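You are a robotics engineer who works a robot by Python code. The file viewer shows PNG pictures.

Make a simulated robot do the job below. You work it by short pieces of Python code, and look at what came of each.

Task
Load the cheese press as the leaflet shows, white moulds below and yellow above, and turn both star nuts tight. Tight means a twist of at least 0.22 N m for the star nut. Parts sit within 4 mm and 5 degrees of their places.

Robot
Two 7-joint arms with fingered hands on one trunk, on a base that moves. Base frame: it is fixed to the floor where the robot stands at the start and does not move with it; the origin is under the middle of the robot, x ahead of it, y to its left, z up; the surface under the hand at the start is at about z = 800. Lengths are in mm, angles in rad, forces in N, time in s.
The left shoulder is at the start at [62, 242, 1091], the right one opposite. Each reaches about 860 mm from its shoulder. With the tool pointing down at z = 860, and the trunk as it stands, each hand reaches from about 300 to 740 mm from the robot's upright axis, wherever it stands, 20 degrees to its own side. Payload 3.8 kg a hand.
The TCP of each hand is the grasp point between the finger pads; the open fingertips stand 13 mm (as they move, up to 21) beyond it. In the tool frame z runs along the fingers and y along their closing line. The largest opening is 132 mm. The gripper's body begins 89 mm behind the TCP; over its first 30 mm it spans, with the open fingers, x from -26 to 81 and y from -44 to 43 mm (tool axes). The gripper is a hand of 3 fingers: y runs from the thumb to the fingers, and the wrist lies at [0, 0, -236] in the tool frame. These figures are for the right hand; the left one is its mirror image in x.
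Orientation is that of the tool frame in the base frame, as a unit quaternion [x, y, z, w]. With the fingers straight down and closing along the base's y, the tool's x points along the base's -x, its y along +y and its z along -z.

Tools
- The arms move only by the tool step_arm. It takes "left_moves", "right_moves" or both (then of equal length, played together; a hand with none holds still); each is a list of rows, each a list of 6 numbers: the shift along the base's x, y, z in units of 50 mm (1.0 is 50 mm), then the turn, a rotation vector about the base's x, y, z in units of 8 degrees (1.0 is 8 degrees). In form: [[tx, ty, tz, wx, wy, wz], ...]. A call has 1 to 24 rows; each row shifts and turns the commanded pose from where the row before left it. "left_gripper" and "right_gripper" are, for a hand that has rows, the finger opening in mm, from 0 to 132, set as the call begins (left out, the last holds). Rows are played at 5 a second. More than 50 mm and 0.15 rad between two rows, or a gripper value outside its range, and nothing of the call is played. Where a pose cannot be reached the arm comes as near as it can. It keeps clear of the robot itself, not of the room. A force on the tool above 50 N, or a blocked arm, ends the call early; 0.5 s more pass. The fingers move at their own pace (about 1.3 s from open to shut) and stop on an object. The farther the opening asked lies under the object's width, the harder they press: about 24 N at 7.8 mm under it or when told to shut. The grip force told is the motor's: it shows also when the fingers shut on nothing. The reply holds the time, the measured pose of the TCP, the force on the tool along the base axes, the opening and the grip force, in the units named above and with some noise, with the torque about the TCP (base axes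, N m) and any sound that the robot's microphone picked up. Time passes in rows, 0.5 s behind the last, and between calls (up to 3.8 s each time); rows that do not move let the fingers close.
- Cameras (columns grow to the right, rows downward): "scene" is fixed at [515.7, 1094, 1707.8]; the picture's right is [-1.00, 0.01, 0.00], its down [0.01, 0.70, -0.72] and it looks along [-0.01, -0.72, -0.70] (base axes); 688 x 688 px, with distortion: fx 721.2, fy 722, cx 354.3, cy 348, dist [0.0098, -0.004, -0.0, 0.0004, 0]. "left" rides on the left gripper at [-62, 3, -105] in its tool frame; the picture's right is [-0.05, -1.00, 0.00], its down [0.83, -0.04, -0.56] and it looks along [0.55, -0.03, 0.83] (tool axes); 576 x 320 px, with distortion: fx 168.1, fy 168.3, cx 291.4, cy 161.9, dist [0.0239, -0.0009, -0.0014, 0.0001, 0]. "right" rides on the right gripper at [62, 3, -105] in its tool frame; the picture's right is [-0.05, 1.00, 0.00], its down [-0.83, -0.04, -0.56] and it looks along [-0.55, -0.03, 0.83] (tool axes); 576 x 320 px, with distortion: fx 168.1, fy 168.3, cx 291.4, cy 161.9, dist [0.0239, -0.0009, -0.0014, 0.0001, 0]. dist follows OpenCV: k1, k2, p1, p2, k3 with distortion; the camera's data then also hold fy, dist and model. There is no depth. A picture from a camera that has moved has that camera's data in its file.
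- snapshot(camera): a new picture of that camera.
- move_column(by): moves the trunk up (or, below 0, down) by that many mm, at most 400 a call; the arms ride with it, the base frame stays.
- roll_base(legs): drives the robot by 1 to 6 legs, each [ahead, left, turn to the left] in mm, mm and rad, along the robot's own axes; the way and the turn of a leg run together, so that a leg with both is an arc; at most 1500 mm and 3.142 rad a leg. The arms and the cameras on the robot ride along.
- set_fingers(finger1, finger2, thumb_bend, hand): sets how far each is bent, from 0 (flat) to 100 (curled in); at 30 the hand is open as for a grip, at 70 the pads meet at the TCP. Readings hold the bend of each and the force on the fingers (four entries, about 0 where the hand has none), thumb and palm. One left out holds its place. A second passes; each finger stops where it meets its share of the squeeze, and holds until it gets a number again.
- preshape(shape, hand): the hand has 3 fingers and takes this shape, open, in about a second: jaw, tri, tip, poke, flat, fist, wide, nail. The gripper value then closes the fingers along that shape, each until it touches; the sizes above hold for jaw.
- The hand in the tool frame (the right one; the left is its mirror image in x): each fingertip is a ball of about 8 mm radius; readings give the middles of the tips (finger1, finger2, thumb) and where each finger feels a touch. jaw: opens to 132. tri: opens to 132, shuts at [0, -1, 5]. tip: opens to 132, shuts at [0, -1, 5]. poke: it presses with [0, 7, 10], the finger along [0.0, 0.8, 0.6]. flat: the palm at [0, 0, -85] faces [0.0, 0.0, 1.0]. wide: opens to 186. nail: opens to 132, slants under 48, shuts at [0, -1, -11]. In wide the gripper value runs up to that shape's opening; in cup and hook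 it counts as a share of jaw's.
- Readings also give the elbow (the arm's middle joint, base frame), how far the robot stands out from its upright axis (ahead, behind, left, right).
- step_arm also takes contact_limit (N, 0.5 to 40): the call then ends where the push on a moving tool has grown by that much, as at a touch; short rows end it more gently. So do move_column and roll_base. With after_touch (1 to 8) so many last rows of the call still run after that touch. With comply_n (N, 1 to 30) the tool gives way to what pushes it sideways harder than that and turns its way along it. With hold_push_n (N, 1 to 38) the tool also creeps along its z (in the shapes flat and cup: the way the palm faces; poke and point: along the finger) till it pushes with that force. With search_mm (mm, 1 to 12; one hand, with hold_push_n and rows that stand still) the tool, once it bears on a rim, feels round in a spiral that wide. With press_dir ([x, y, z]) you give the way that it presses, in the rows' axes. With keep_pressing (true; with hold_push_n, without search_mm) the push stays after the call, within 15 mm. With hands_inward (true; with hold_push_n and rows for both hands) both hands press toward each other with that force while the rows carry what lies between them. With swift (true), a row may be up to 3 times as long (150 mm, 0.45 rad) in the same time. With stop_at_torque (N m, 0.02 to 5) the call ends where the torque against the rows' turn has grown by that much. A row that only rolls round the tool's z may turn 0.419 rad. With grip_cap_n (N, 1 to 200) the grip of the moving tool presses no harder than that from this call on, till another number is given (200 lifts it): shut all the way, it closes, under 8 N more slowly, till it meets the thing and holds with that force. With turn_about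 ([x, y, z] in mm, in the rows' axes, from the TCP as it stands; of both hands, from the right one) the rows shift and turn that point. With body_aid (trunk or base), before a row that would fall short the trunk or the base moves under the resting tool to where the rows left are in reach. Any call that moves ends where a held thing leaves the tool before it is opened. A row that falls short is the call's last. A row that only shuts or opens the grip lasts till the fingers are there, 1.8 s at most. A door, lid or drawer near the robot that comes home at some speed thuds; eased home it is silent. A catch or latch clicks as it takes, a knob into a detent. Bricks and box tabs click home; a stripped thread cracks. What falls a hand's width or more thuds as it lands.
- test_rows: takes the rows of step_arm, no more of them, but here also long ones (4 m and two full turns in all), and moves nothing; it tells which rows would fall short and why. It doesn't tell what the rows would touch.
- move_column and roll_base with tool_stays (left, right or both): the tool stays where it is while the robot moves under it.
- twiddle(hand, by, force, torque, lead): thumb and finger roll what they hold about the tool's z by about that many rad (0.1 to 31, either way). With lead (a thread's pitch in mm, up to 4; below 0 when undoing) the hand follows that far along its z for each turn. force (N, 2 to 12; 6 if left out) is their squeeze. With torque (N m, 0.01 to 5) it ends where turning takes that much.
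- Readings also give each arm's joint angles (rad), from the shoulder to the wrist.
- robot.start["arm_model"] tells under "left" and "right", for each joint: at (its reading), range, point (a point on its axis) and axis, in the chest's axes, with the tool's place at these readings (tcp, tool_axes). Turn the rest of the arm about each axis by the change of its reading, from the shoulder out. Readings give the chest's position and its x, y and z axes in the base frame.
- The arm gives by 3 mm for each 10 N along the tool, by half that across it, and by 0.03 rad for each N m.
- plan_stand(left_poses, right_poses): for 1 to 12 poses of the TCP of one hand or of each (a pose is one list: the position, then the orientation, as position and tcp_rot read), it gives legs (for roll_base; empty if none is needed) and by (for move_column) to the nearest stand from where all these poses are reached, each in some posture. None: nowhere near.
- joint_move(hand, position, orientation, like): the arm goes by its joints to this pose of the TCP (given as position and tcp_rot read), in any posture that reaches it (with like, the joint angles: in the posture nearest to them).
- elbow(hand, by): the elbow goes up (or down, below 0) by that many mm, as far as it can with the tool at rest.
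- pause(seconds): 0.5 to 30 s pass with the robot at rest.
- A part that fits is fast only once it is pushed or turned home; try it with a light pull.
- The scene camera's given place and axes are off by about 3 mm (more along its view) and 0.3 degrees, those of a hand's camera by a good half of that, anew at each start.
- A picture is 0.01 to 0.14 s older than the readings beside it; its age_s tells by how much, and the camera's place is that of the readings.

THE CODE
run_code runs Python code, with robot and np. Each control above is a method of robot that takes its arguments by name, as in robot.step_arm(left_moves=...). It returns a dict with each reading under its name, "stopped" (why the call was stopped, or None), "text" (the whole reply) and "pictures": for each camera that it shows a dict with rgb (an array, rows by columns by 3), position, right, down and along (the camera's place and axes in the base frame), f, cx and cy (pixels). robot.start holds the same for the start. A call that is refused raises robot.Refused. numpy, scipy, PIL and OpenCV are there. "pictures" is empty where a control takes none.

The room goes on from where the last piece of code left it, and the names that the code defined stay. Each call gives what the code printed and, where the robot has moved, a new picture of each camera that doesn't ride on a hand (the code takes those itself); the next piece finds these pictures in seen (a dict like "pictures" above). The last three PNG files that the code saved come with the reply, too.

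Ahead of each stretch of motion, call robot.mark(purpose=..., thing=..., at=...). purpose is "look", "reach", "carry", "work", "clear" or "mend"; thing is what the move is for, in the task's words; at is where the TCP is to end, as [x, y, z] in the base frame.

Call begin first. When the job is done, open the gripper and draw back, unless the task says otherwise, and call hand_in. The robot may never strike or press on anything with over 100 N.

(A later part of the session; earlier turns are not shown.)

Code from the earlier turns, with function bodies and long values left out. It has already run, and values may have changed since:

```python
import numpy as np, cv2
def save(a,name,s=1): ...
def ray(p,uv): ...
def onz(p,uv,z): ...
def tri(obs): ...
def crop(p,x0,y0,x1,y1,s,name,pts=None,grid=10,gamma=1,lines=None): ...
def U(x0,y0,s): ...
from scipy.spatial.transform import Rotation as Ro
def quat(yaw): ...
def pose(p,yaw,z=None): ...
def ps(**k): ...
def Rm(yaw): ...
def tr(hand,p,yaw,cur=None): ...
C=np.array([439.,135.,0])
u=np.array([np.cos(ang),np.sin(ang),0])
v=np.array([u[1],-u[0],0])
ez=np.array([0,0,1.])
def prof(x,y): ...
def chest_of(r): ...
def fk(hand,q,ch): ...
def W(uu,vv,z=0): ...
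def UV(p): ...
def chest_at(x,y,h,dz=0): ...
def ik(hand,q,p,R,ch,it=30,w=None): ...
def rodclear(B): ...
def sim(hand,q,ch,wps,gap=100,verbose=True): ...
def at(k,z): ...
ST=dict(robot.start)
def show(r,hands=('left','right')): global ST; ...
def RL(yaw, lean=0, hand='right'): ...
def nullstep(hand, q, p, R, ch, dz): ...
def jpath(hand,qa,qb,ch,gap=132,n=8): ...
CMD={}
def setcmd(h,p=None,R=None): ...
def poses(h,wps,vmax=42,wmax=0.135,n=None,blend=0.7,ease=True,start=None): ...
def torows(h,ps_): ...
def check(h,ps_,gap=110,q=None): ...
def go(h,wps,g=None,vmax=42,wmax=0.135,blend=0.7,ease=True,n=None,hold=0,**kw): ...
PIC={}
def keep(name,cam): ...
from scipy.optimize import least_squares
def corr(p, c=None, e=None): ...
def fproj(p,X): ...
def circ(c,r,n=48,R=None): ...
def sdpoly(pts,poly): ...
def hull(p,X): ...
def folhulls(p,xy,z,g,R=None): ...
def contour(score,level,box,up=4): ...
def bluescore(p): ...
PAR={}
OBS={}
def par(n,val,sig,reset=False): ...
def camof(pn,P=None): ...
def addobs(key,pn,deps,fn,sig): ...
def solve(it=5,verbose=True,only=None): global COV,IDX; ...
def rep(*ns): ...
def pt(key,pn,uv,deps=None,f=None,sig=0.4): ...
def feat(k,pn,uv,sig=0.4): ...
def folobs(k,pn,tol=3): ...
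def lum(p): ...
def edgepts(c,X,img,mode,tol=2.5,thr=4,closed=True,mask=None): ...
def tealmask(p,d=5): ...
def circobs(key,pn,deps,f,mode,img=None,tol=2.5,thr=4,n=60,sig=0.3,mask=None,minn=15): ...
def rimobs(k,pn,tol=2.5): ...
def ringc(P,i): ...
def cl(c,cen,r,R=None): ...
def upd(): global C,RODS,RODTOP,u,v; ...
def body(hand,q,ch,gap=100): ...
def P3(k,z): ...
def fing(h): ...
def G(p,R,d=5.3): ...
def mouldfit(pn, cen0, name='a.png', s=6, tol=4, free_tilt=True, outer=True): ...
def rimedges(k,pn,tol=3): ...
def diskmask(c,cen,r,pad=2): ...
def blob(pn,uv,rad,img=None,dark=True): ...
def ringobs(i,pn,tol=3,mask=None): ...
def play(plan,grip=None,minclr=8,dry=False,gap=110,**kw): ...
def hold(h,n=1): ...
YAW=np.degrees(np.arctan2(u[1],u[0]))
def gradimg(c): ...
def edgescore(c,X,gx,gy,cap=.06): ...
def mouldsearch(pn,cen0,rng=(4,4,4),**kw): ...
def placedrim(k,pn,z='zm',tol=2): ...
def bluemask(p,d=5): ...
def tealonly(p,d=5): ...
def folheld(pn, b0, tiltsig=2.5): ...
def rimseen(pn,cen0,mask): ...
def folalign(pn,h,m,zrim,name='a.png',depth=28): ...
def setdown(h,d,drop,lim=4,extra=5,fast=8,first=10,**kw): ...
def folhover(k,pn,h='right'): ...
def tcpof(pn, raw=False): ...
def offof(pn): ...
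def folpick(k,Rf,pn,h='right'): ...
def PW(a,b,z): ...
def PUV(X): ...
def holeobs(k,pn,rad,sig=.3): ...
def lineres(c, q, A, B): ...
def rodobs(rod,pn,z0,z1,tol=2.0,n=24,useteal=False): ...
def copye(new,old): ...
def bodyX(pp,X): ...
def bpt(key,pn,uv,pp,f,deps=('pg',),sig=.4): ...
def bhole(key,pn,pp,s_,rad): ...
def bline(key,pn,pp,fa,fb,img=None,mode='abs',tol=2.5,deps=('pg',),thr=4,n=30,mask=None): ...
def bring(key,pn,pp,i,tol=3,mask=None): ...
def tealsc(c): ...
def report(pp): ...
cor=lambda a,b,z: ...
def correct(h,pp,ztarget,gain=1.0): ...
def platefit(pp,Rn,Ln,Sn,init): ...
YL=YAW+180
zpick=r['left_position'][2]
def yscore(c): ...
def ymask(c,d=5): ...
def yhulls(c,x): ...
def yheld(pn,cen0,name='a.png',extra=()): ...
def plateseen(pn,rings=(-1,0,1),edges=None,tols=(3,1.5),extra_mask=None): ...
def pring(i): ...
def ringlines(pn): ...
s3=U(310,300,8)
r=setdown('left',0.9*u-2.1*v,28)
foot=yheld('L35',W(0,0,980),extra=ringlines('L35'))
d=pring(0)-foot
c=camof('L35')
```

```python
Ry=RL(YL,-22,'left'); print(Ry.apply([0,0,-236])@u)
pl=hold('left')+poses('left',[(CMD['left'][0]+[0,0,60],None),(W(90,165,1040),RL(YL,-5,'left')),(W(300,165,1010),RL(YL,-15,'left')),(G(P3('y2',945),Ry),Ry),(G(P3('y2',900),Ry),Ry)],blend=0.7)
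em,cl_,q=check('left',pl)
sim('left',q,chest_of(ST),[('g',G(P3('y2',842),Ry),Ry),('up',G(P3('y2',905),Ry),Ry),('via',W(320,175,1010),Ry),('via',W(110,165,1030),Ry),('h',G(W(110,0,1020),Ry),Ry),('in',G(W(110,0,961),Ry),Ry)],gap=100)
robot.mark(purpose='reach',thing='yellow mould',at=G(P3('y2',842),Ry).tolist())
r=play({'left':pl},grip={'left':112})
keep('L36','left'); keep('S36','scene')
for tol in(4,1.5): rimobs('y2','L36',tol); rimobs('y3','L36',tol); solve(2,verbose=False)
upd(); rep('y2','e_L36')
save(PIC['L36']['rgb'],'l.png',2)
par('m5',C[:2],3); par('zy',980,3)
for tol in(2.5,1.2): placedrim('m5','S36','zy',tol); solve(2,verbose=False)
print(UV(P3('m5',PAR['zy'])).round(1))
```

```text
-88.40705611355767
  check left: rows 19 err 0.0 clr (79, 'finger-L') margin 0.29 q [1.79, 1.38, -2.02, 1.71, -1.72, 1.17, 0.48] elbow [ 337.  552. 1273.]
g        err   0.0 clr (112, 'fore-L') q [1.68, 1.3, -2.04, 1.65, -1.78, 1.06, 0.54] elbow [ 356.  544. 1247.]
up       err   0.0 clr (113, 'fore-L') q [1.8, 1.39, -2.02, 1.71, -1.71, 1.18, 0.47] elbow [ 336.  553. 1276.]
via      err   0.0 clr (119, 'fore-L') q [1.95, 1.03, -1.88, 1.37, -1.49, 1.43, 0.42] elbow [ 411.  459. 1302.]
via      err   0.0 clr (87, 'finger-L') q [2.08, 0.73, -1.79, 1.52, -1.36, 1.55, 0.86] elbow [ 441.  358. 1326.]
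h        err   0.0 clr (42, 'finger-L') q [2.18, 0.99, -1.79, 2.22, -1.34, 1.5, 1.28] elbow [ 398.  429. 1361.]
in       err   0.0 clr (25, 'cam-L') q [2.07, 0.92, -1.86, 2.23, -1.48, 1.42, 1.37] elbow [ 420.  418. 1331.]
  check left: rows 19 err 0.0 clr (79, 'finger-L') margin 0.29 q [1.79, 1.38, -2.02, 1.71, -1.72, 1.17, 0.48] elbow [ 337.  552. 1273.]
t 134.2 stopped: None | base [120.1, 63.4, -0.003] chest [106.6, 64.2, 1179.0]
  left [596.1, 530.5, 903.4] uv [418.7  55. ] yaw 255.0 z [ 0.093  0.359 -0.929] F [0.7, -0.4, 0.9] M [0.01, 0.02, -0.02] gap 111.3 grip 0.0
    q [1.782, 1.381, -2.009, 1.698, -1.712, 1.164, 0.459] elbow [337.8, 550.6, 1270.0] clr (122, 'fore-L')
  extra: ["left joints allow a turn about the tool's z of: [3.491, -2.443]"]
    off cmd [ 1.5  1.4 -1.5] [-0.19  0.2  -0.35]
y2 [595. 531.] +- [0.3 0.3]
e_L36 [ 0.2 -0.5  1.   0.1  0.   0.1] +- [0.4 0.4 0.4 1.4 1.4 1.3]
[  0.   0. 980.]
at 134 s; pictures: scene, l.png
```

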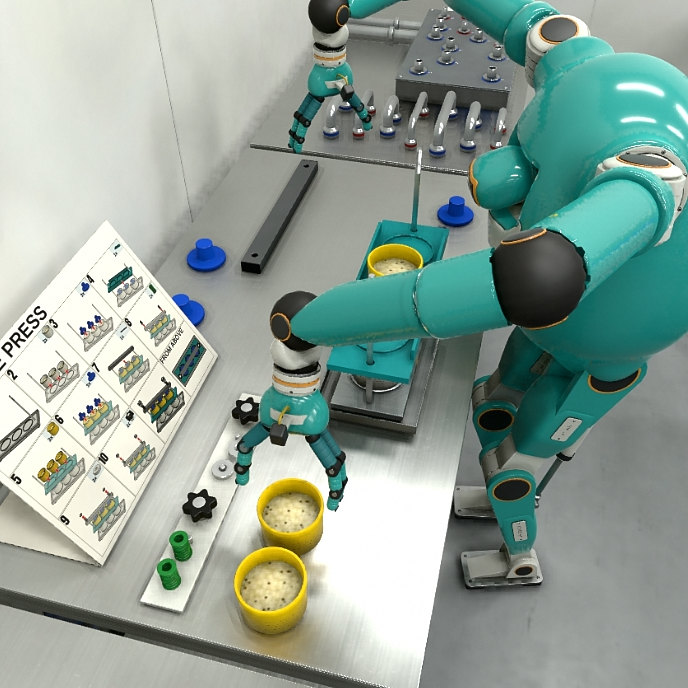

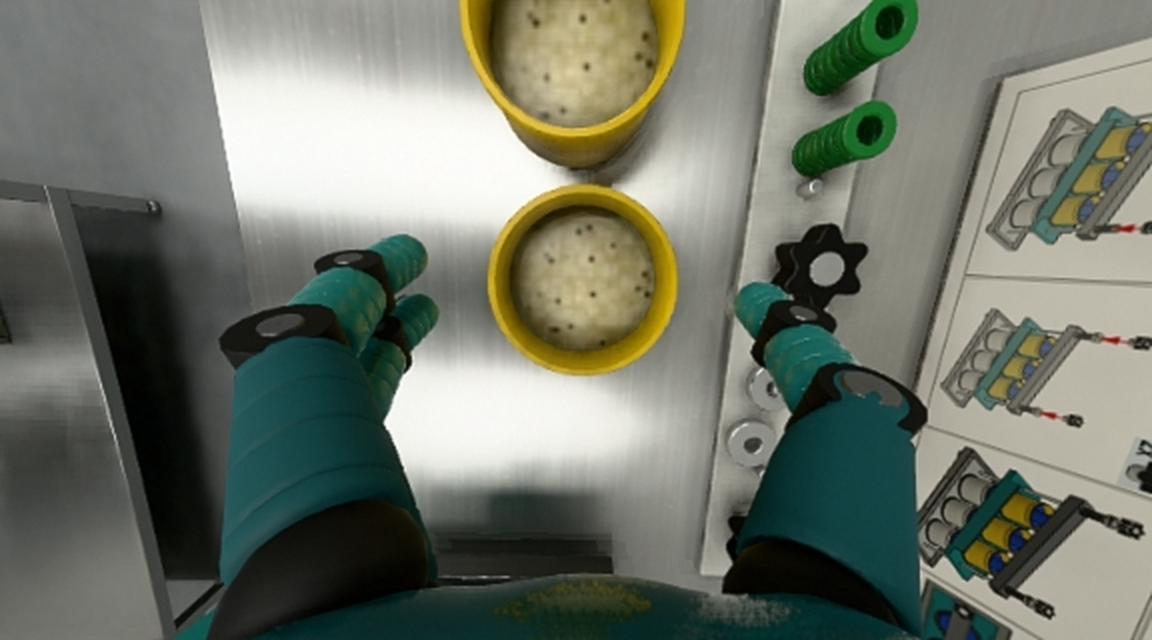

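```python
o=offof('L36'); print(o.round(1))
go('left',[(G(P3('y2',841),Ry)-0.7*o,Ry)],vmax=22)
r=go('left',[(CMD['left'][0],None)],g=72,n=1,grip_cap_n=18); fing('left'); print(r.get('left_touch')); zpick=r['left_position'][2]
assert 75<r['left_finger_gap']<86
T3=pring(1)
ps_=poses('left',[(G(P3('y2',915),Ry),Ry),(W(330,160,1010),Ry),(W(200,185,1030),Ry),(W(108,130,1030),Ry),(G(np.r_[T3[:2],1020],Ry),Ry),(G(np.r_[T3[:2],982],Ry),Ry)],blend=0.6)
print([UV(p_).round(0).tolist() for p_,_ in ps_])
robot.mark(purpose='carry',thing='yellow mould',at=G(np.r_[T3[:2],961],Ry).tolist())
r=play({'left':ps_},gap=90); fing('left')
keep('L37','left'); keep('S37','scene'); save(PIC['L37']['rgb'],'l.png',2)
```

```text
[ 0.4  0.2 -1.4]
  check left: rows 4 err 0.0 clr (112, 'fore-L') margin 0.53 q [1.68, 1.3, -2.03, 1.65, -1.78, 1.06, 0.54] elbow [ 356.  545. 1246.]
t 135.4 stopped: None | base [120.1, 63.4, -0.003] chest [106.5, 64.2, 1179.0]
  left [594.6, 530.0, 844.3] uv [417.9  53.7] yaw 254.8 z [ 0.091  0.359 -0.929] F [-0.3, -0.6, 0.2] M [0.0, 0.02, -0.03] gap 111.3 grip 0.0
    q [1.658, 1.306, -2.014, 1.642, -1.777, 1.063, 0.524] elbow [354.8, 543.2, 1245.8] clr (115, 'fore-L')
  extra: ["left joints allow a turn about the tool's z of: [3.491, -2.443]"]
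    off cmd [ 0.3  1.1 -2.6] [-0.16  0.39 -0.48]
  check left: rows 1 err 0.0 clr (112, 'fore-L') margin 0.55 q [1.66, 1.31, -2.01, 1.65, -1.78, 1.07, 0.54] elbow [ 355.  546. 1244.]
t 136.7 stopped: None | base [120.1, 63.4, -0.003] chest [106.6, 64.4, 1179.0]
  left [594.4, 530.3, 843.9] uv [418.1  53.4] yaw 255.0 z [ 0.091  0.359 -0.929] F [0.4, 0.1, -0.1] M [0.01, 0.04, 0.0] gap 79.8 grip 18.2
    q [1.658, 1.306, -2.014, 1.642, -1.777, 1.063, 0.524] elbow [354.8, 543.2, 1245.8] clr (115, 'fore-L')
  extra: ['left_mean force: [-0.3, 0.14, 0.01]', 'left_touch: [[-9.9, 41.0, 5.0], [9.8, 41.0, 5.0], [0.7, -47.2, 2.3]]', 'right_mean force: [0.08, -0.08, 0.23]', "left joints allow a turn about the tool's z of: [3.491, -2.443]"]
    off cmd [ 0.1  1.4 -3. ] [-0.17  0.36 -0.32]
   tips [[-11.6, 46.1, 5.3], [11.3, 46.3, 5.4], [-0.6, -53.0, 5.3]] forces [9.1, 8.6, 0.0, 0.0, 17.4, 0.0] bend [47.0, 47.0, 45.0]
[[-9.9, 41.0, 5.0], [9.8, 41.0, 5.0], [0.7, -47.2, 2.3]]
[[417.0, 54.0, 871.0], [413.0, 58.0, 909.0], [399.0, 76.0, 938.0], [377.0, 102.0, 961.0], [356.0, 128.0, 983.0], [331.0, 152.0, 1003.0], [297.0, 166.0, 1015.0], [258.0, 174.0, 1021.0], [218.0, 179.0, 1027.0], [181.0, 172.0, 1030.0], [146.0, 152.0, 1030.0], [118.0, 127.0, 1030.0], [109.0, 92.0, 1028.0], [108.0, 51.0, 1027.0], [108.0, 15.0, 1020.0], [108.0, 1.0, 1001.0], [108.0, -1.0, 987.0]]
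  check left: rows 17 err 0.0 clr (31, 'cam-L') margin 0.28 q [2.09, 0.95, -1.81, 2.24, -1.44, 1.46, 1.35] elbow [ 413.  425. 1338.]
t 140.5 stopped: None | base [120.1, 63.4, -0.003] chest [106.1, 64.2, 1179.4]
  left [463.5, 243.8, 986.8] uv [108.   -1.5] yaw 255.0 z [ 0.093  0.359 -0.929] F [-0.5, 0.5, -2.1] M [0.01, -0.01, -0.03] gap 78.8 grip 18.4
    q [2.091, 0.956, -1.819, 2.236, -1.436, 1.454, 1.333] elbow [412.2, 426.3, 1340.5] clr (29, 'cam-L')
  extra: ['left_touch: [[-10.2, 41.2, 5.6], [10.3, 41.3, 5.9], [1.3, -46.9, 1.9]]', "left joints allow a turn about the tool's z of: [4.363, -1.92]"]
    off cmd [-0.4 -0.  -0.1] [-0.19  0.2  -0.35]
   tips [[-11.6, 46.1, 5.3], [11.3, 46.3, 5.4], [0.3, -53.7, 3.6]] forces [8.7, 8.5, 0.0, 0.0, 16.7, 0.1] bend [47.0, 47.0, 45.0]
at 140 s; pictures: scene, l.png
```

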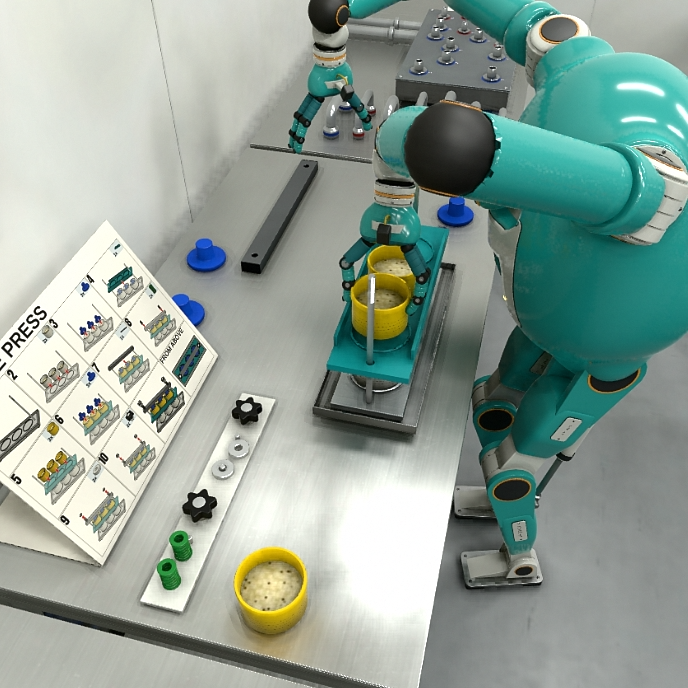

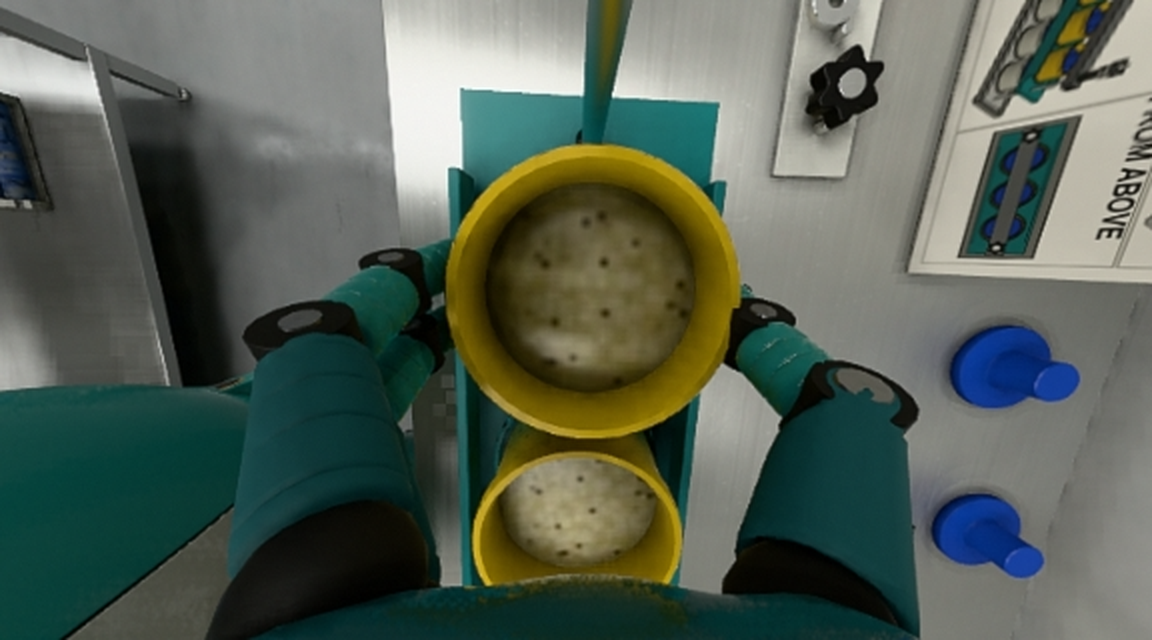

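```python
def yheld2(pns,cen0,names=('a.png','b.png')):
    x=np.r_[cen0,0,0]; cs=[camof(pn) for pn in pns]; sc=[yscore(c) for c in cs]
    for tol in(8,3,1.5):
        qs=[]
        for c,sco in zip(cs,sc):
            hs=yhulls(c,x); A=np.vstack(hs); q=contour(sco,32,np.r_[A.min(0)-10,A.max(0)+11]); q=q[abs(np.minimum(sdpoly(q,hs[0]),sdpoly(q,hs[1])))<(tol if c['cam']!='scene' else min(tol,2))]; qs.append(q[::max(1,len(q)//120)])
        def f(x):
            out=[]
            for c,q in zip(cs,qs):
                hs=yhulls(c,x); out.append(np.minimum(sdpoly(q,hs[0]),sdpoly(q,hs[1]))*min(1,np.sqrt(40/len(q))))
            return np.r_[np.concatenate(out),x[3:]/2,(x[2]-cen0[2])/2]
        o=least_squares(f,x,loss='soft_l1',f_scale=.25); x=o.x
    e=Ro.from_rotvec([x[3]/100,x[4]/100,0]).apply(ez); foot=x[:3]-60*e
    print('rim uv',UV(x[:3]).round(1),'foot uv',UV(foot).round(1),'tilt',np.degrees(x[3:]/100).round(1))
    for pn,c,q,nm_ in zip(pns,cs,qs,names):
        A=np.vstack(yhulls(c,x)); sn_=c['cam']=='scene'; b=np.r_[np.maximum(A.min(0)-([12,12] if sn_ else [30,50]),0),A.max(0)+[20,25]].astype(int)
        crop(c,*b,9 if sn_ else 4,nm_,pts=q,lines=[np.r_[h_,h_[:1]] for h_ in yhulls(c,x)]+ringlines(pn)+[fproj(c,bodyX(PAR['ps'],[[160,64,0],[199.6,64,0],[199.6,-64,0],[160,-64,0]]))],gamma=.8)
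    return foot
for tol in(4,1.5):
    for k in('fE','fF'): folobs(k,'L37',tol)
    c=camof('L37'); m=ymask(c,7)
    bline('end','L37','ps',lambda P:[P['pg'][0],-60,0],lambda P:[P['pg'][0],-15,0],tealsc(c),tol=tol); bline('end2','L37','ps',lambda P:[P['pg'][0],15,0],lambda P:[P['pg'][0],60,0],tealsc(c),tol=tol)
    for s_ in(1,-1): bline('side%d'%s_,'L37','ps',lambda P,s_=s_:[196,s_*P['pg'][1],0],lambda P,s_=s_:[170,s_*P['pg'][1],0],tealsc(c),tol=tol,mask=m)
    bline('e1','L37','ps',lambda P:[40,P['pg'][1],P['pg'][2]],lambda P:[0,P['pg'][1],P['pg'][2]],tealsc(c),tol=tol,mask=m)
    rodobs('rodL','L37',960,1030)
    solve(2,verbose=False)
upd(); report('ps'); rep('e_L37'); print([(key,np.median(abs(fn(PAR))).round(2)) for key,(d_,fn,sg) in OBS.items() if key[1]=='L37'])
foot=yheld2(['L37','S37'],W(110,0,1003)); d=pring(1)-foot; print('shift u,v',(d@u).round(1),(d@v).round(1),'drop',-d[2])
```

```text
rodL L37 18 off 0.5 sd 0.1
rodL L37 18 off 0.0 sd 0.08
rodL hole off u,v 0.81 -1.39 top z 918.0
rodR hole off u,v -0.47 -0.7 top z 917.3
ps [ 1.000e-01 -1.200e+00  9.177e+02 -1.400e+00 -1.900e+00  1.900e+00] +- [0.3 0.2 0.7 3.8 1.3 0.9]
e_L37 [-0.1  0.5  0.4  0.9 -1.2 -0.9] +- [0.3 0.4 0.4 1.1 0.8 0.8]
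[(('fE', 'L37'), np.float64(0.17)), (('fF', 'L37'), np.float64(0.12)), (('end', 'L37'), np.float64(0.11)), (('end2', 'L37'), np.float64(0.09)), (('side1', 'L37'), np.float64(0.1)), (('side-1', 'L37'), np.float64(0.2)), (('e1', 'L37'), np.float64(0.08)), (('rodLline', 'L37'), np.float64(0.09))]
rim uv [1.0940e+02 9.0000e-01 1.0034e+03] foot uv [1.075e+02 5.000e-01 9.435e+02] tilt [-1.7  0.8]
shift u,v 2.7 -1.8 drop 25.57371153898066
at 140 s; pictures: a.png, b.png
```

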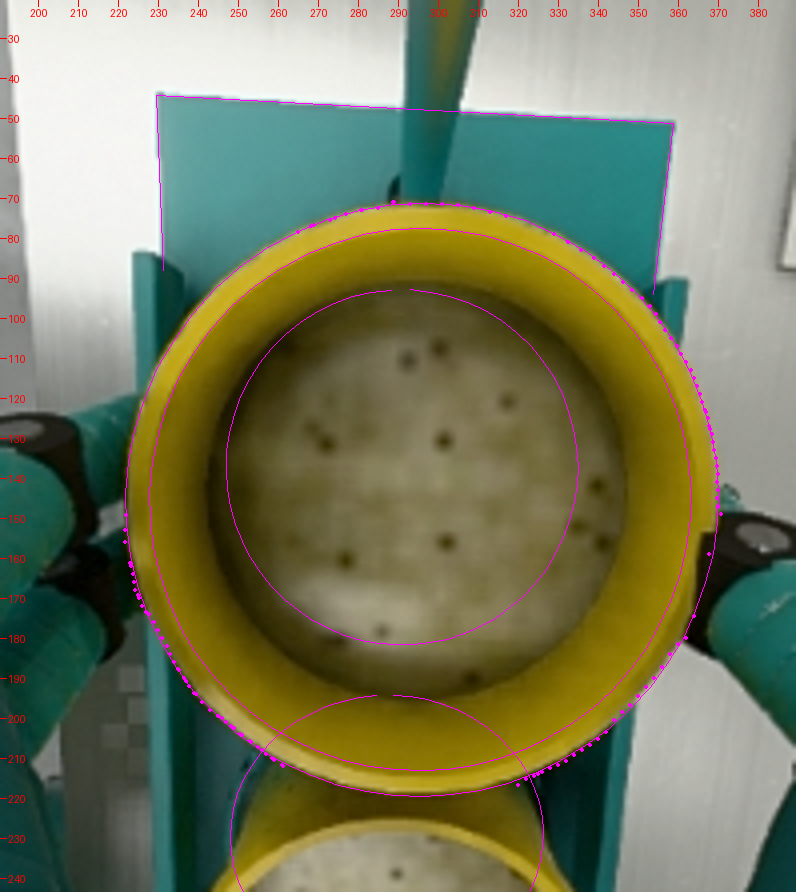

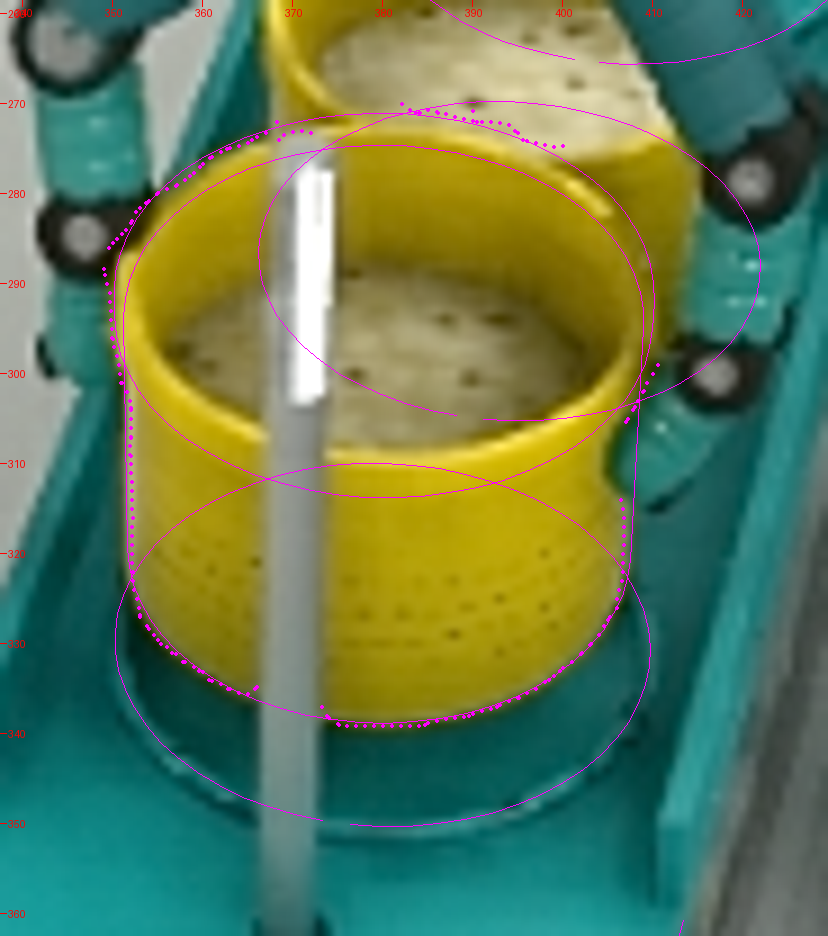

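```python
r=setdown('left',2.0*u-1.8*v,24,gap=90); fing('left'); print('rise from the counter',r['left_position'][2]-zpick)
keep('L38','left'); keep('S38','scene'); foot=yheld2(['L38','S38'],W(110,0,980))
```

```text
check left: rows 5 err 0.0 clr (23, 'cam-L') margin 0.27 q [2.04, 0.92, -1.86, 2.24, -1.51, 1.42, 1.39] elbow [ 422.  421. 1323.]
t 142.2 stopped: stopped in row 5 (left hand): the force on the tool changed by as much as was asked; the commanded pose now lies on the row's line, as far along as the tool got | base [120.1, 63.4, -0.003] chest [106.4, 64.2, 1179.2]
  left [462.0, 245.8, 964.7] uv [109.5  -3.5] yaw 255.0 z [ 0.092  0.358 -0.929] F [-0.4, -0.4, -1.7] M [0.0, 0.06, 0.01] gap 77.9 grip 18.3
    q [2.058, 0.935, -1.852, 2.243, -1.489, 1.421, 1.361] elbow [421.6, 426.2, 1326.6] clr (22, 'cam-L')
  extra: ['left_touch: [[-10.4, 41.0, 3.8], [10.2, 41.4, 4.4], [0.6, -47.0, 2.5]]', "left joints allow a turn about the tool's z of: [4.363, -1.571]", "stopped in row 5 (left hand): the force on the tool changed by as much as was asked; the commanded pose now lies on the row's line, as far along as the tool got"]
    off cmd [-0.7 -0.4  0. ] [-0.26  0.29 -0.34]
   tips [[-11.6, 46.1, 5.3], [11.3, 46.3, 5.4], [0.3, -53.7, 3.6]] forces [9.3, 9.2, 0.1, 0.0, 18.0, 0.1] bend [47.0, 47.0, 45.0]
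rise from the counter 120.80000000000007
rim uv [110.7   0.  982.3] foot uv [110.2  -1.2 922.3] tilt [-0.2  1.2]
at 142 s; pictures: scene, a.png, b.png
```

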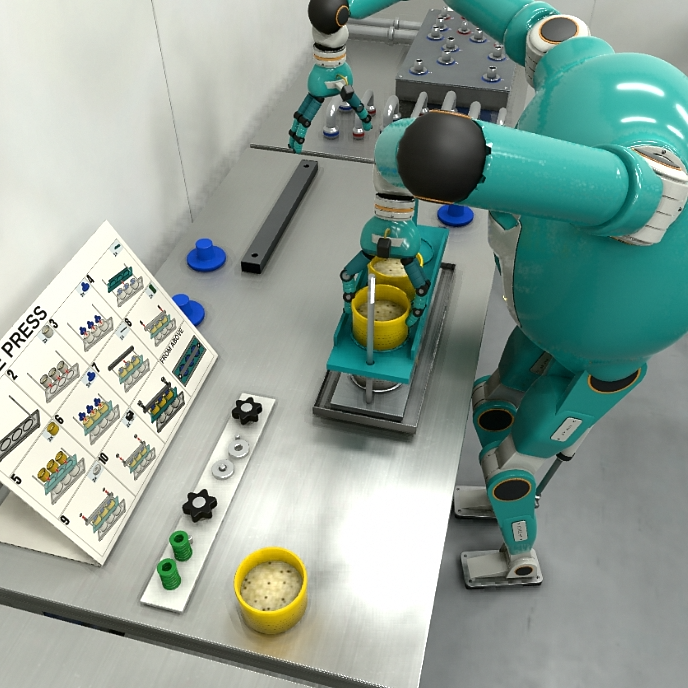

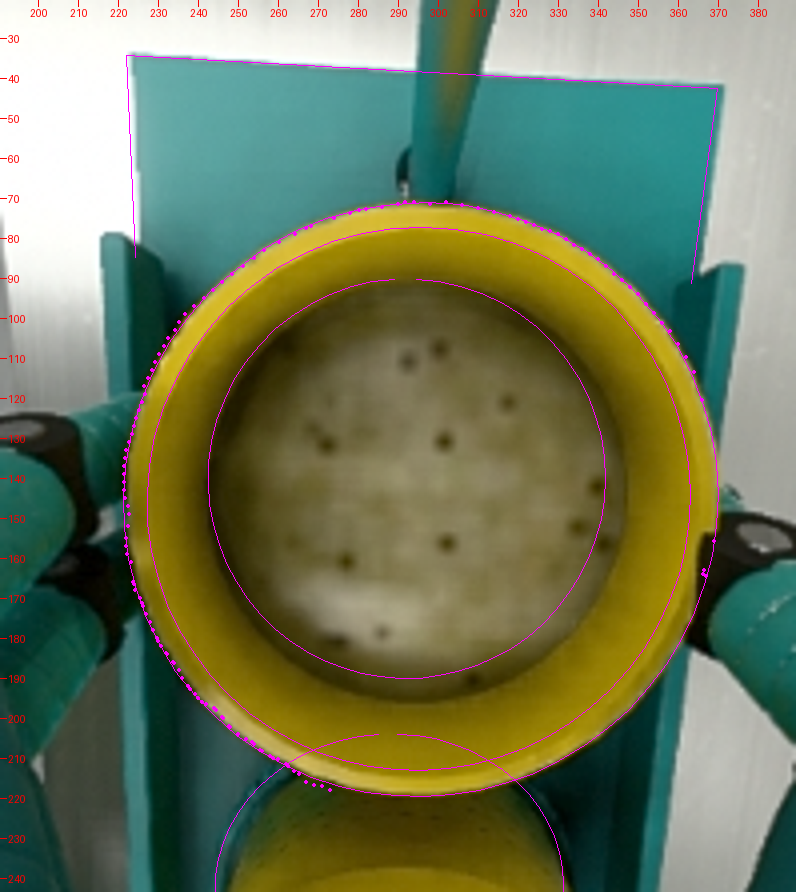

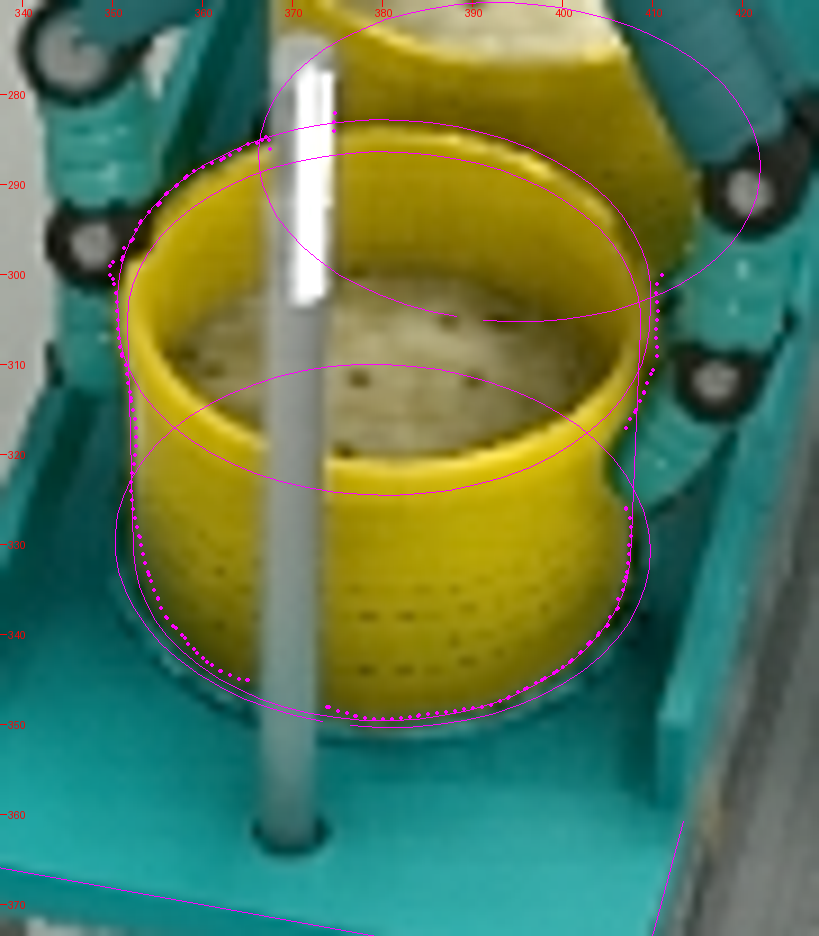

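```python
def reg(a,b,box):
    x0,y0,x1,y1=box; A=tealsc(PIC[a])[y0:y1,x0:x1].astype(np.float32); B=tealsc(PIC[b])[y0:y1,x0:x1].astype(np.float32); M=np.eye(2,3,dtype=np.float32)
    cc,M=cv2.findTransformECC(A,B,M,cv2.MOTION_TRANSLATION,(3,100,1e-6),None,3); return M[:,2].round(2),round(cc,3)
for b in('S33','S34','S35','S37','S38'):
    print(b,reg('S32',b,(395,368,420,390)),reg('S32',b,(320,355,345,378)))
print([ (k,tcpof(k,True).round(1)) for k in('R25','R26','R31','R32','L33','L34','L35','L38')])
print(reg('R26','R32',(200,60,380,210)),reg('R26','R28',(200,60,380,210)))
crop(PIC['S38'],340,300,430,375,12,'a.png',gamma=.6)
```

```text
Traceback (most recent call last):
  File "code72", line 6, in <module>
    print(b,reg('S32',b,(395,368,420,390)),reg('S32',b,(320,355,345,378)))
                                           ~~~^^^^^^^^^^^^^^^^^^^^^^^^^^^
  File "code72", line 4, in reg
    cc,M=cv2.findTransformECC(A,B,M,cv2.MOTION_TRANSLATION,(3,100,1e-6),None,3); return M[:,2].round(2),round(cc,3)
         ~~~~~~~~~~~~~~~~~~~~^^^^^^^^^^^^^^^^^^^^^^^^^^^^^^^^^^^^^^^^^^^^^^^^^^
cv2.error: OpenCV(4.12.0) /io/opencv/modules/video/src/ecc.cpp:589: error: (-7:Iterations do not converge) The algorithm stopped before its convergence. The correlation is going to be minimized. Images may be uncorrelated or non-overlapped in function 'findTransformECC'
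at 142 s; pictures: none, as the robot has not moved
```

```python
for b in('S33','S34','S35','S37','S38'):
    for box in((395,368,420,390),(320,358,345,378)):
        try: print(b,reg('S32',b,box))
        except Exception as e: print(b,'x')
print([ (k,tcpof(k,True).round(1)) for k in('R25','R26','R31','R32','L33','L34','L35','L38')])
print(reg('R26','R32',(240,230,350,275)),reg('R26','R28',(240,230,350,275)))
crop(PIC['S38'],340,300,430,375,12,'a.png',gamma=.6)
```

```text
S33 (array([0.02, 0.21], dtype=float32), 1.0)
S33 x
S34 (array([0.02, 0.21], dtype=float32), 1.0)
S34 (array([ 0.01, -0.13], dtype=float32), 0.997)
S35 (array([-0.06,  0.27], dtype=float32), 0.999)
S35 (array([ 0.05, -0.13], dtype=float32), 0.997)
S37 (array([0.01, 0.23], dtype=float32), 0.999)
S37 (array([ 0.11, -0.19], dtype=float32), 0.995)
S38 (array([-0.02,  0.24], dtype=float32), 0.999)
S38 (array([ 0.01, -0.14], dtype=float32), 0.997)
[('R25', array([628.5,  42.9, 823.7])), ('R26', array([629.7,  41.7, 824.3])), ('R31', array([441.2, 139.9, 934.1])), ('R32', array([441.5, 140.1, 933.6])), ('L33', array([582.8, 409.4, 902.8])), ('L34', array([436. , 136.5, 988.8])), ('L35', array([434.9, 139.2, 965. ])), ('L38', array([462.8, 244.4, 965.6]))]
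(array([-0.98,  1.63], dtype=float32), 0.951) (array([-0.14,  1.54], dtype=float32), 0.967)
at 142 s; pictures: a.png
```

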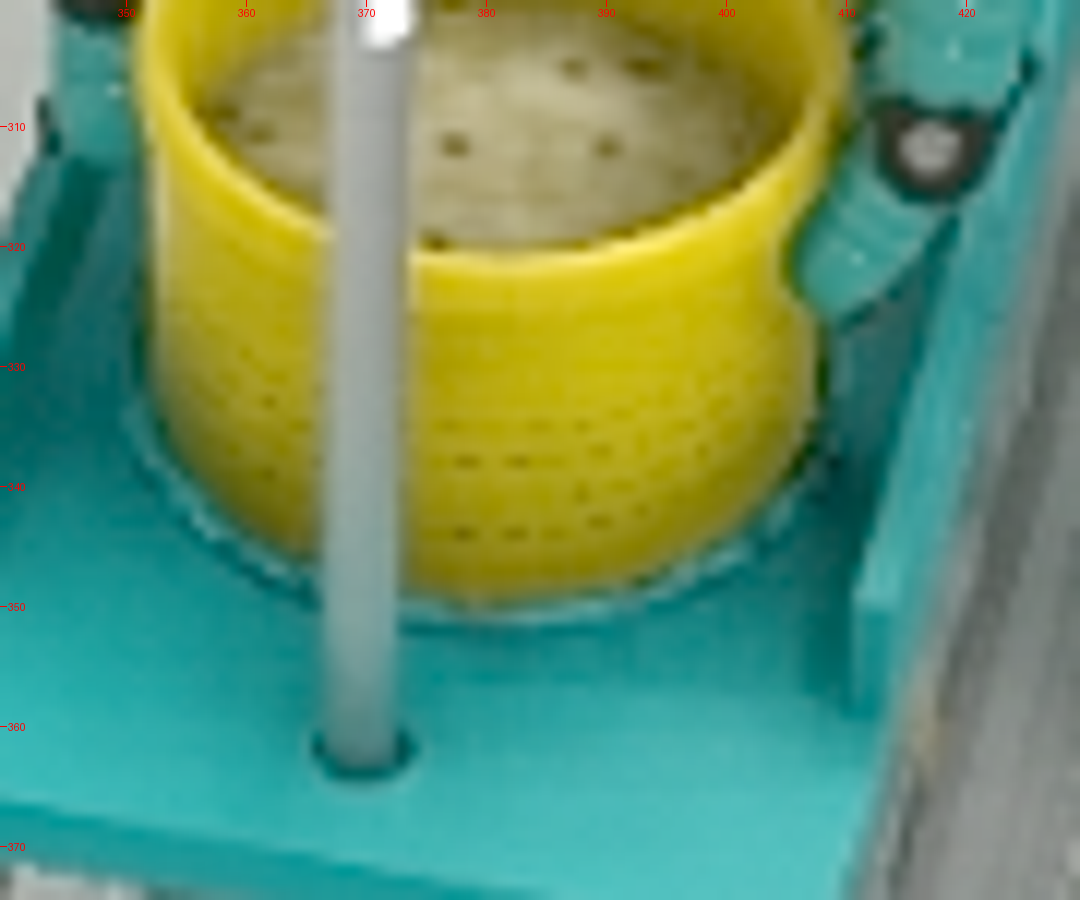

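```python
Ry3=RL(YL,12,'left')
pl=hold('left')+poses('left',[(CMD['left'][0]+[0,0,55],None),(W(108,140,1035),None),(W(230,185,1025),RL(YL,-10,'left')),(W(385,60,975),RL(YL+5.6,4,'left'))],blend=0.6)
robot.mark(purpose='clear',thing='yellow mould',at=W(385,60,975).tolist())
r=play({'left':pl},grip={'left':112})
robot.mark(purpose='reach',thing='yellow mould',at=P3('y3',846).tolist())
r=show(robot.roll_base(legs=[[30,171.5,-0.098]]))
for h in('left','right'): setcmd(h)
print('base uv',UV(np.r_[r['robot x, y, heading'][:2],0]).round(0))
keep('L39','left'); keep('R39','right'); keep('S39','scene')
save(PIC['L39']['rgb'],'l.png',2); save(PIC['R39']['rgb'],'r.png',2)
```

```text
check left: rows 16 err 0.0 clr (23, 'cam-L') margin 0.27 q [1.75, 1.49, -1.76, 1.5, -1.19, 1.31, 0.12] elbow [ 309.  570. 1277.]
t 146.9 stopped: None | base [120.1, 63.4, -0.003] chest [105.4, 64.0, 1178.0]
  left [593.3, 496.4, 974.7] uv [385.   60.8] yaw 260.7 z [-0.009 -0.073 -0.997] F [-0.3, -0.7, 1.0] M [0.02, 0.0, 0.03] gap 111.7 grip 0.0
    q [1.719, 1.491, -1.726, 1.496, -1.197, 1.314, 0.112] elbow [305.3, 568.9, 1275.0] clr (172, 'finger-L')
  extra: ["left joints allow a turn about the tool's z of: [3.142, -2.967]"]
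    off cmd [ 0.8 -0.2 -0.3] [-0.24 -0.14 -0.33]
t 149.2 stopped: None | base [157.8, 232.3, -0.109] chest [143.8, 234.5, 1178.5]
  left [675.0, 610.8, 975.0] uv [516.2 111.2] yaw 254.7 z [-0.018 -0.069 -0.997] F [-0.3, 0.5, -0.1] M [0.0, -0.01, 0.02] gap 111.7 grip 0.0
    q [1.719, 1.489, -1.726, 1.496, -1.197, 1.316, 0.113] elbow [399.3, 712.8, 1275.6] clr (266, 'upper-L')
  right [553.4, -103.3, 1007.8] uv [-205.6  172.5] yaw 113.5 z [ 0.001  0.004 -1.   ] F [-0.2, 0.0, 0.2] M [0.02, 0.0, 0.0] gap 144.5 grip 0.1
    q [1.532, 1.396, -1.232, 1.908, 1.749, -1.541, 0.337] elbow [312.8, -286.6, 1250.5] clr (111, 'cam-R')
base uv [  20. -295.    0.]
at 149 s; pictures: scene, l.png, r.png
```

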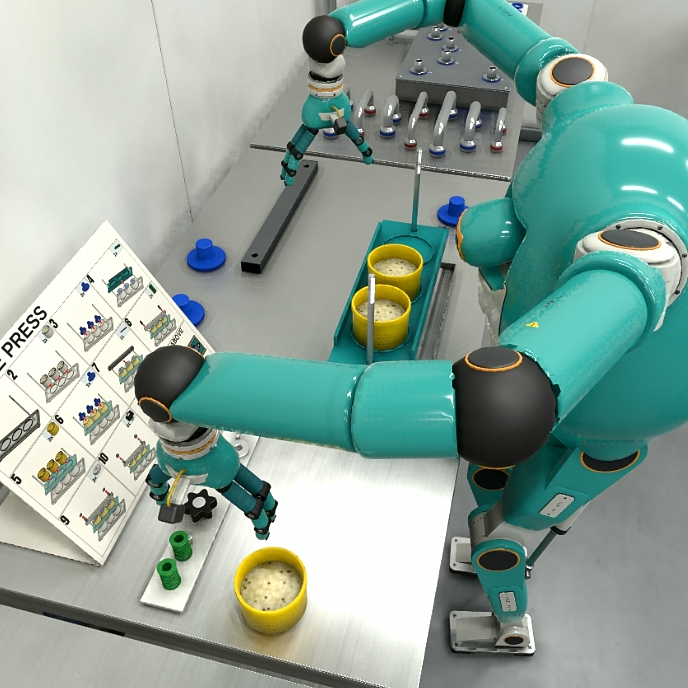

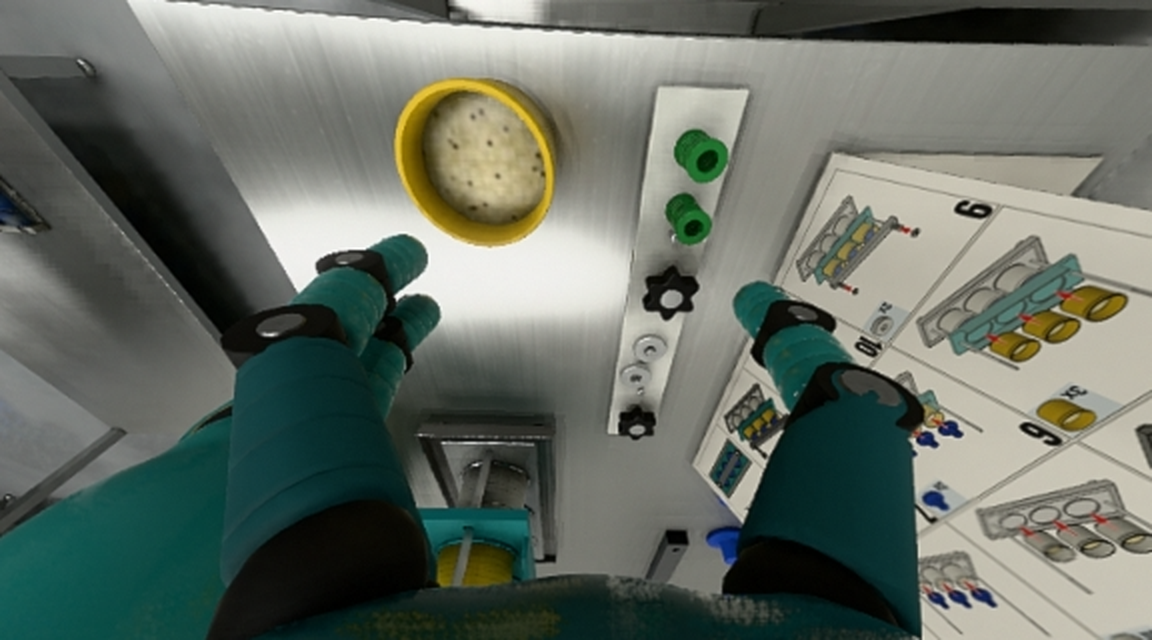

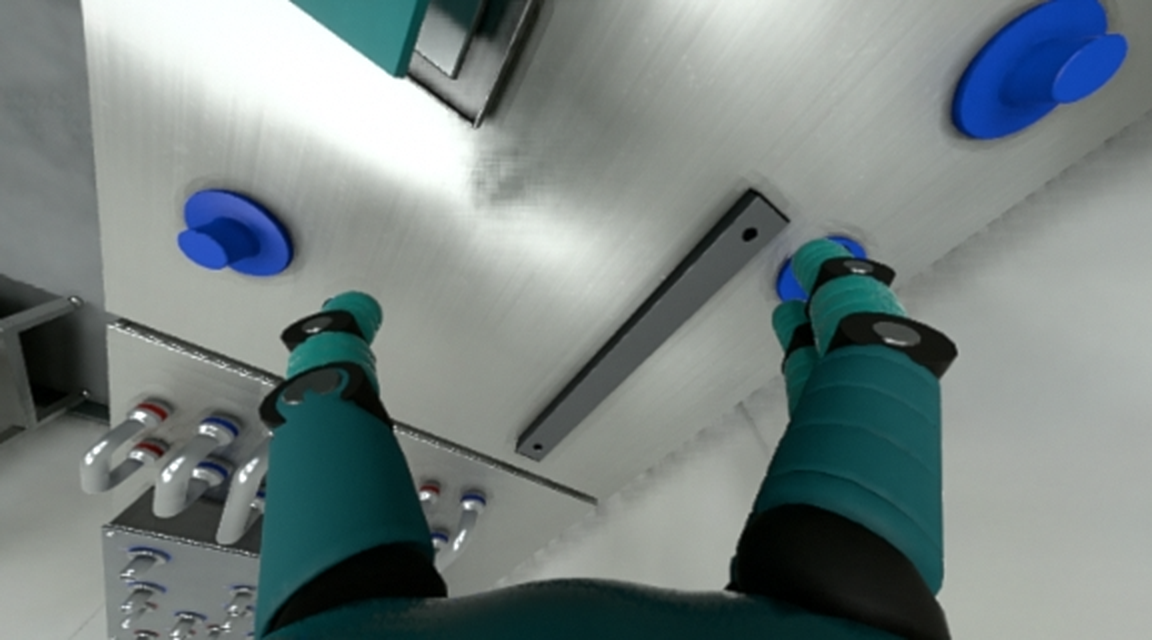

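```python
for tol in(4,1.5):
    for k in('fA','fF'): folobs(k,'R39',tol)
    rimobs('y3','L39',tol); solve(2,verbose=False)
holeobs('bL','R39',5.5); holeobs('bR','R39',3.5); solve(3); upd(); rep('e_R39','e_L39','y3','bL','bR','zbm','fA','fE','fF')
for h,pn in(('left','L39'),('right','R39')): CMD[h]=((tcpof(pn)+np.array(ST[h+'_position']))/2,CMD[h][1])
ch=chest_of(ST); Ry=RL(YL,10,'left'); T1=pring(-1)
sim('left',ST['left_joint angles'],ch,[('h',G(P3('y3',900),Ry),Ry),('g',G(P3('y3',841),Ry),Ry),('up',G(P3('y3',910),Ry),Ry),('via',W(330,160,1020),Ry),('via',W(-70,150,1040),Ry),('h',G(np.r_[T1[:2],1020],Ry),Ry),('in',G(np.r_[T1[:2],961],Ry),Ry)]); print()
Ra=RL(45,12); Rq=RL(YAW,12)
q=sim('right',ST['right_joint angles'],ch,[('via',W(-380,100,960),RL(75,8)),('h',G(P3('fA',885),Ra),Ra),('g',G(P3('fA',832),Ra),Ra),('up',G(P3('fA',900),Ra),Ra),('via',W(-300,130,1040),RL(60,12)),('via',W(-115,140,1065),Rq),('h',G(W(-110,0,1050),Rq),Rq),('in',G(W(-110,0,988),Rq),Rq),('up',G(W(-110,0,1040),Rq),Rq),
 ('via',W(-110,160,1040),RL(105,15)),('h',G(P3('fE',890),RL(160,19)),RL(160,19)),('g',G(P3('fE',832),RL(160,19)),RL(160,19)),('up',G(P3('fE',900),RL(160,19)),RL(160,19)),('via',W(-20,170,1060),RL(200,19)),('h',G(W(0,0,1050),RL(235,19)),RL(235,19)),('in',G(W(0,0,988),RL(235,19)),RL(235,19))],gap=50)
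```

```text
bL R39 [-0.09 -0.14]
bR R39 [-0.17 -0.15]
median res 0.16 worst [(('tray_c1', 'R0'), np.float64(1.05)), (('base_c2', 'L2'), np.float64(1.03)), (('r0', 'L34'), np.float64(0.93)), (('rodR_top', 'L2'), np.float64(0.8)), (('plate_c', 'R0'), np.float64(0.73)), (('rodR_base', 'L0'), np.float64(0.69)), (('tray_c1', 'L2'), np.float64(0.65)), (('base_c2', 'R2'), np.float64(0.65))]
e_R39 [ 0.4 -0.5 -0.1  0.5  0.3  0.2] +- [0.5 0.4 0.3 1.2 0.9 0.7]
e_L39 [ 0.3 -0.8 -0.2  0.8  0.2  0.4] +- [0.4 0.5 0.5 1.4 1.4 1.5]
y3 [613.7 639.6] +- [0.3 0.3]
bL [704.5 -85.3] +- [0.5 0.5]
bR [ 614.8 -433.8] +- [0.6 1.1]
zbm [823.8] +- [0.9]
fA [ 279.5 -255.6] +- [0.3 0.4]
fE [806. -99.] +- [0.4 0.4]
fF [824.8  75.6] +- [0.3 0.3]
h        err   0.0 clr (265, 'upper-L') q [1.55, 1.63, -1.77, 1.63, -1.13, 1.12, 0.01] elbow [ 359.  746. 1258.]
g        err   0.0 clr (265, 'upper-L') q [1.45, 1.55, -1.81, 1.58, -1.13, 0.98, -0.02] elbow [ 377.  740. 1236.]
up       err   0.0 clr (265, 'upper-L') q [1.57, 1.64, -1.77, 1.64, -1.13, 1.15, 0.01] elbow [ 356.  747. 1262.]
via      err   0.0 clr (155, 'finger-L') q [1.86, 1.22, -1.65, 1.58, -1.1, 1.32, 0.51] elbow [ 459.  649. 1292.]
via      err   0.0 clr (75, 'finger-L') q [2.1, 0.32, -1.57, 1.24, -1.05, 1.26, 1.13] elbow [ 499.  360. 1307.]
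h        err   0.0 clr (54, 'finger-R') q [2.24, 0.32, -1.56, 1.74, -1.11, 1.04, 1.61] elbow [ 476.  352. 1350.]
in       err   0.0 clr (43, 'box-R') q [2.18, 0.26, -1.66, 1.75, -1.21, 0.93, 1.66] elbow [ 483.  338. 1323.]

via      err   0.0 clr (94, 'cam-R') q [1.33, 1.85, -1.34, 2.1, 1.63, -1.37, 0.73] elbow [ 176. -318. 1274.]
h        err   0.0 clr (121, 'cam-R') q [1.11, 2.14, -1.56, 2.43, 1.41, -1.11, 1.3] elbow [  95. -300. 1307.]
g        err   0.0 clr (140, 'cam-R') q [1.03, 2.0, -1.65, 2.37, 1.25, -1.01, 1.42] elbow [ 128. -315. 1282.]
up       err   0.0 clr (140, 'cam-R') q [1.14, 2.17, -1.54, 2.44, 1.46, -1.14, 1.27] elbow [  85. -296. 1312.]
via      err   0.0 clr (97, 'cam-R') q [1.52, 1.58, -1.19, 2.0, 1.74, -1.76, 1.19] elbow [ 262. -304. 1265.]
via      err   0.0 clr (78, 'finger-R') q [1.72, 1.07, -1.18, 1.89, 1.77, -1.87, 1.36] elbow [ 401. -213. 1262.]
h        err   0.0 clr (50, 'finger-R') q [1.75, 1.1, -1.13, 2.37, 1.96, -1.78, 1.83] elbow [ 393. -216. 1274.]
in       err   0.0 clr (50, 'finger-R') q [1.63, 1.06, -1.22, 2.41, 1.77, -1.72, 1.86] elbow [ 402. -217. 1237.]
up       err   0.0 clr (50, 'finger-R') q [1.73, 1.09, -1.14, 2.38, 1.93, -1.77, 1.83] elbow [ 395. -217. 1268.]
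via      err   0.0 clr (49, 'finger-R') q [1.67, 1.04, -1.19, 1.94, 1.59, -1.83, 0.88] elbow [ 406. -210. 1246.]
h        err   0.0 clr (51, 'upper-R') q [1.48, 0.75, -1.3, 0.94, 1.32, -1.2, -0.78] elbow [ 447. -154. 1158.]
g        err   0.0 clr (29, 'upper-R') q [1.4, 0.68, -1.31, 0.85, 1.3, -1.1, -0.8] elbow [ 449. -141. 1128.]
up       err   0.0 clr (38, 'upper-R') q [1.49, 0.76, -1.29, 0.95, 1.33, -1.21, -0.78] elbow [ 447. -155. 1164.]
via      err   0.0 clr (68, 'upper-R') q [1.67, 1.08, -1.14, 2.03, 1.54, -1.44, -0.69] elbow [ 398. -218. 1252.]
h        err   0.0 clr (76, 'cam-R') q [1.67, 1.1, -1.03, 2.48, 1.69, -1.36, -0.85] elbow [ 392. -224. 1257.]
in       err   0.0 clr (48, 'fore-R') q [1.29, 0.93, -0.87, 2.51, 1.42, -1.57, -0.85] elbow [ 404. -215. 1142.]
at 149 s; pictures: none, as the robot has not moved
```

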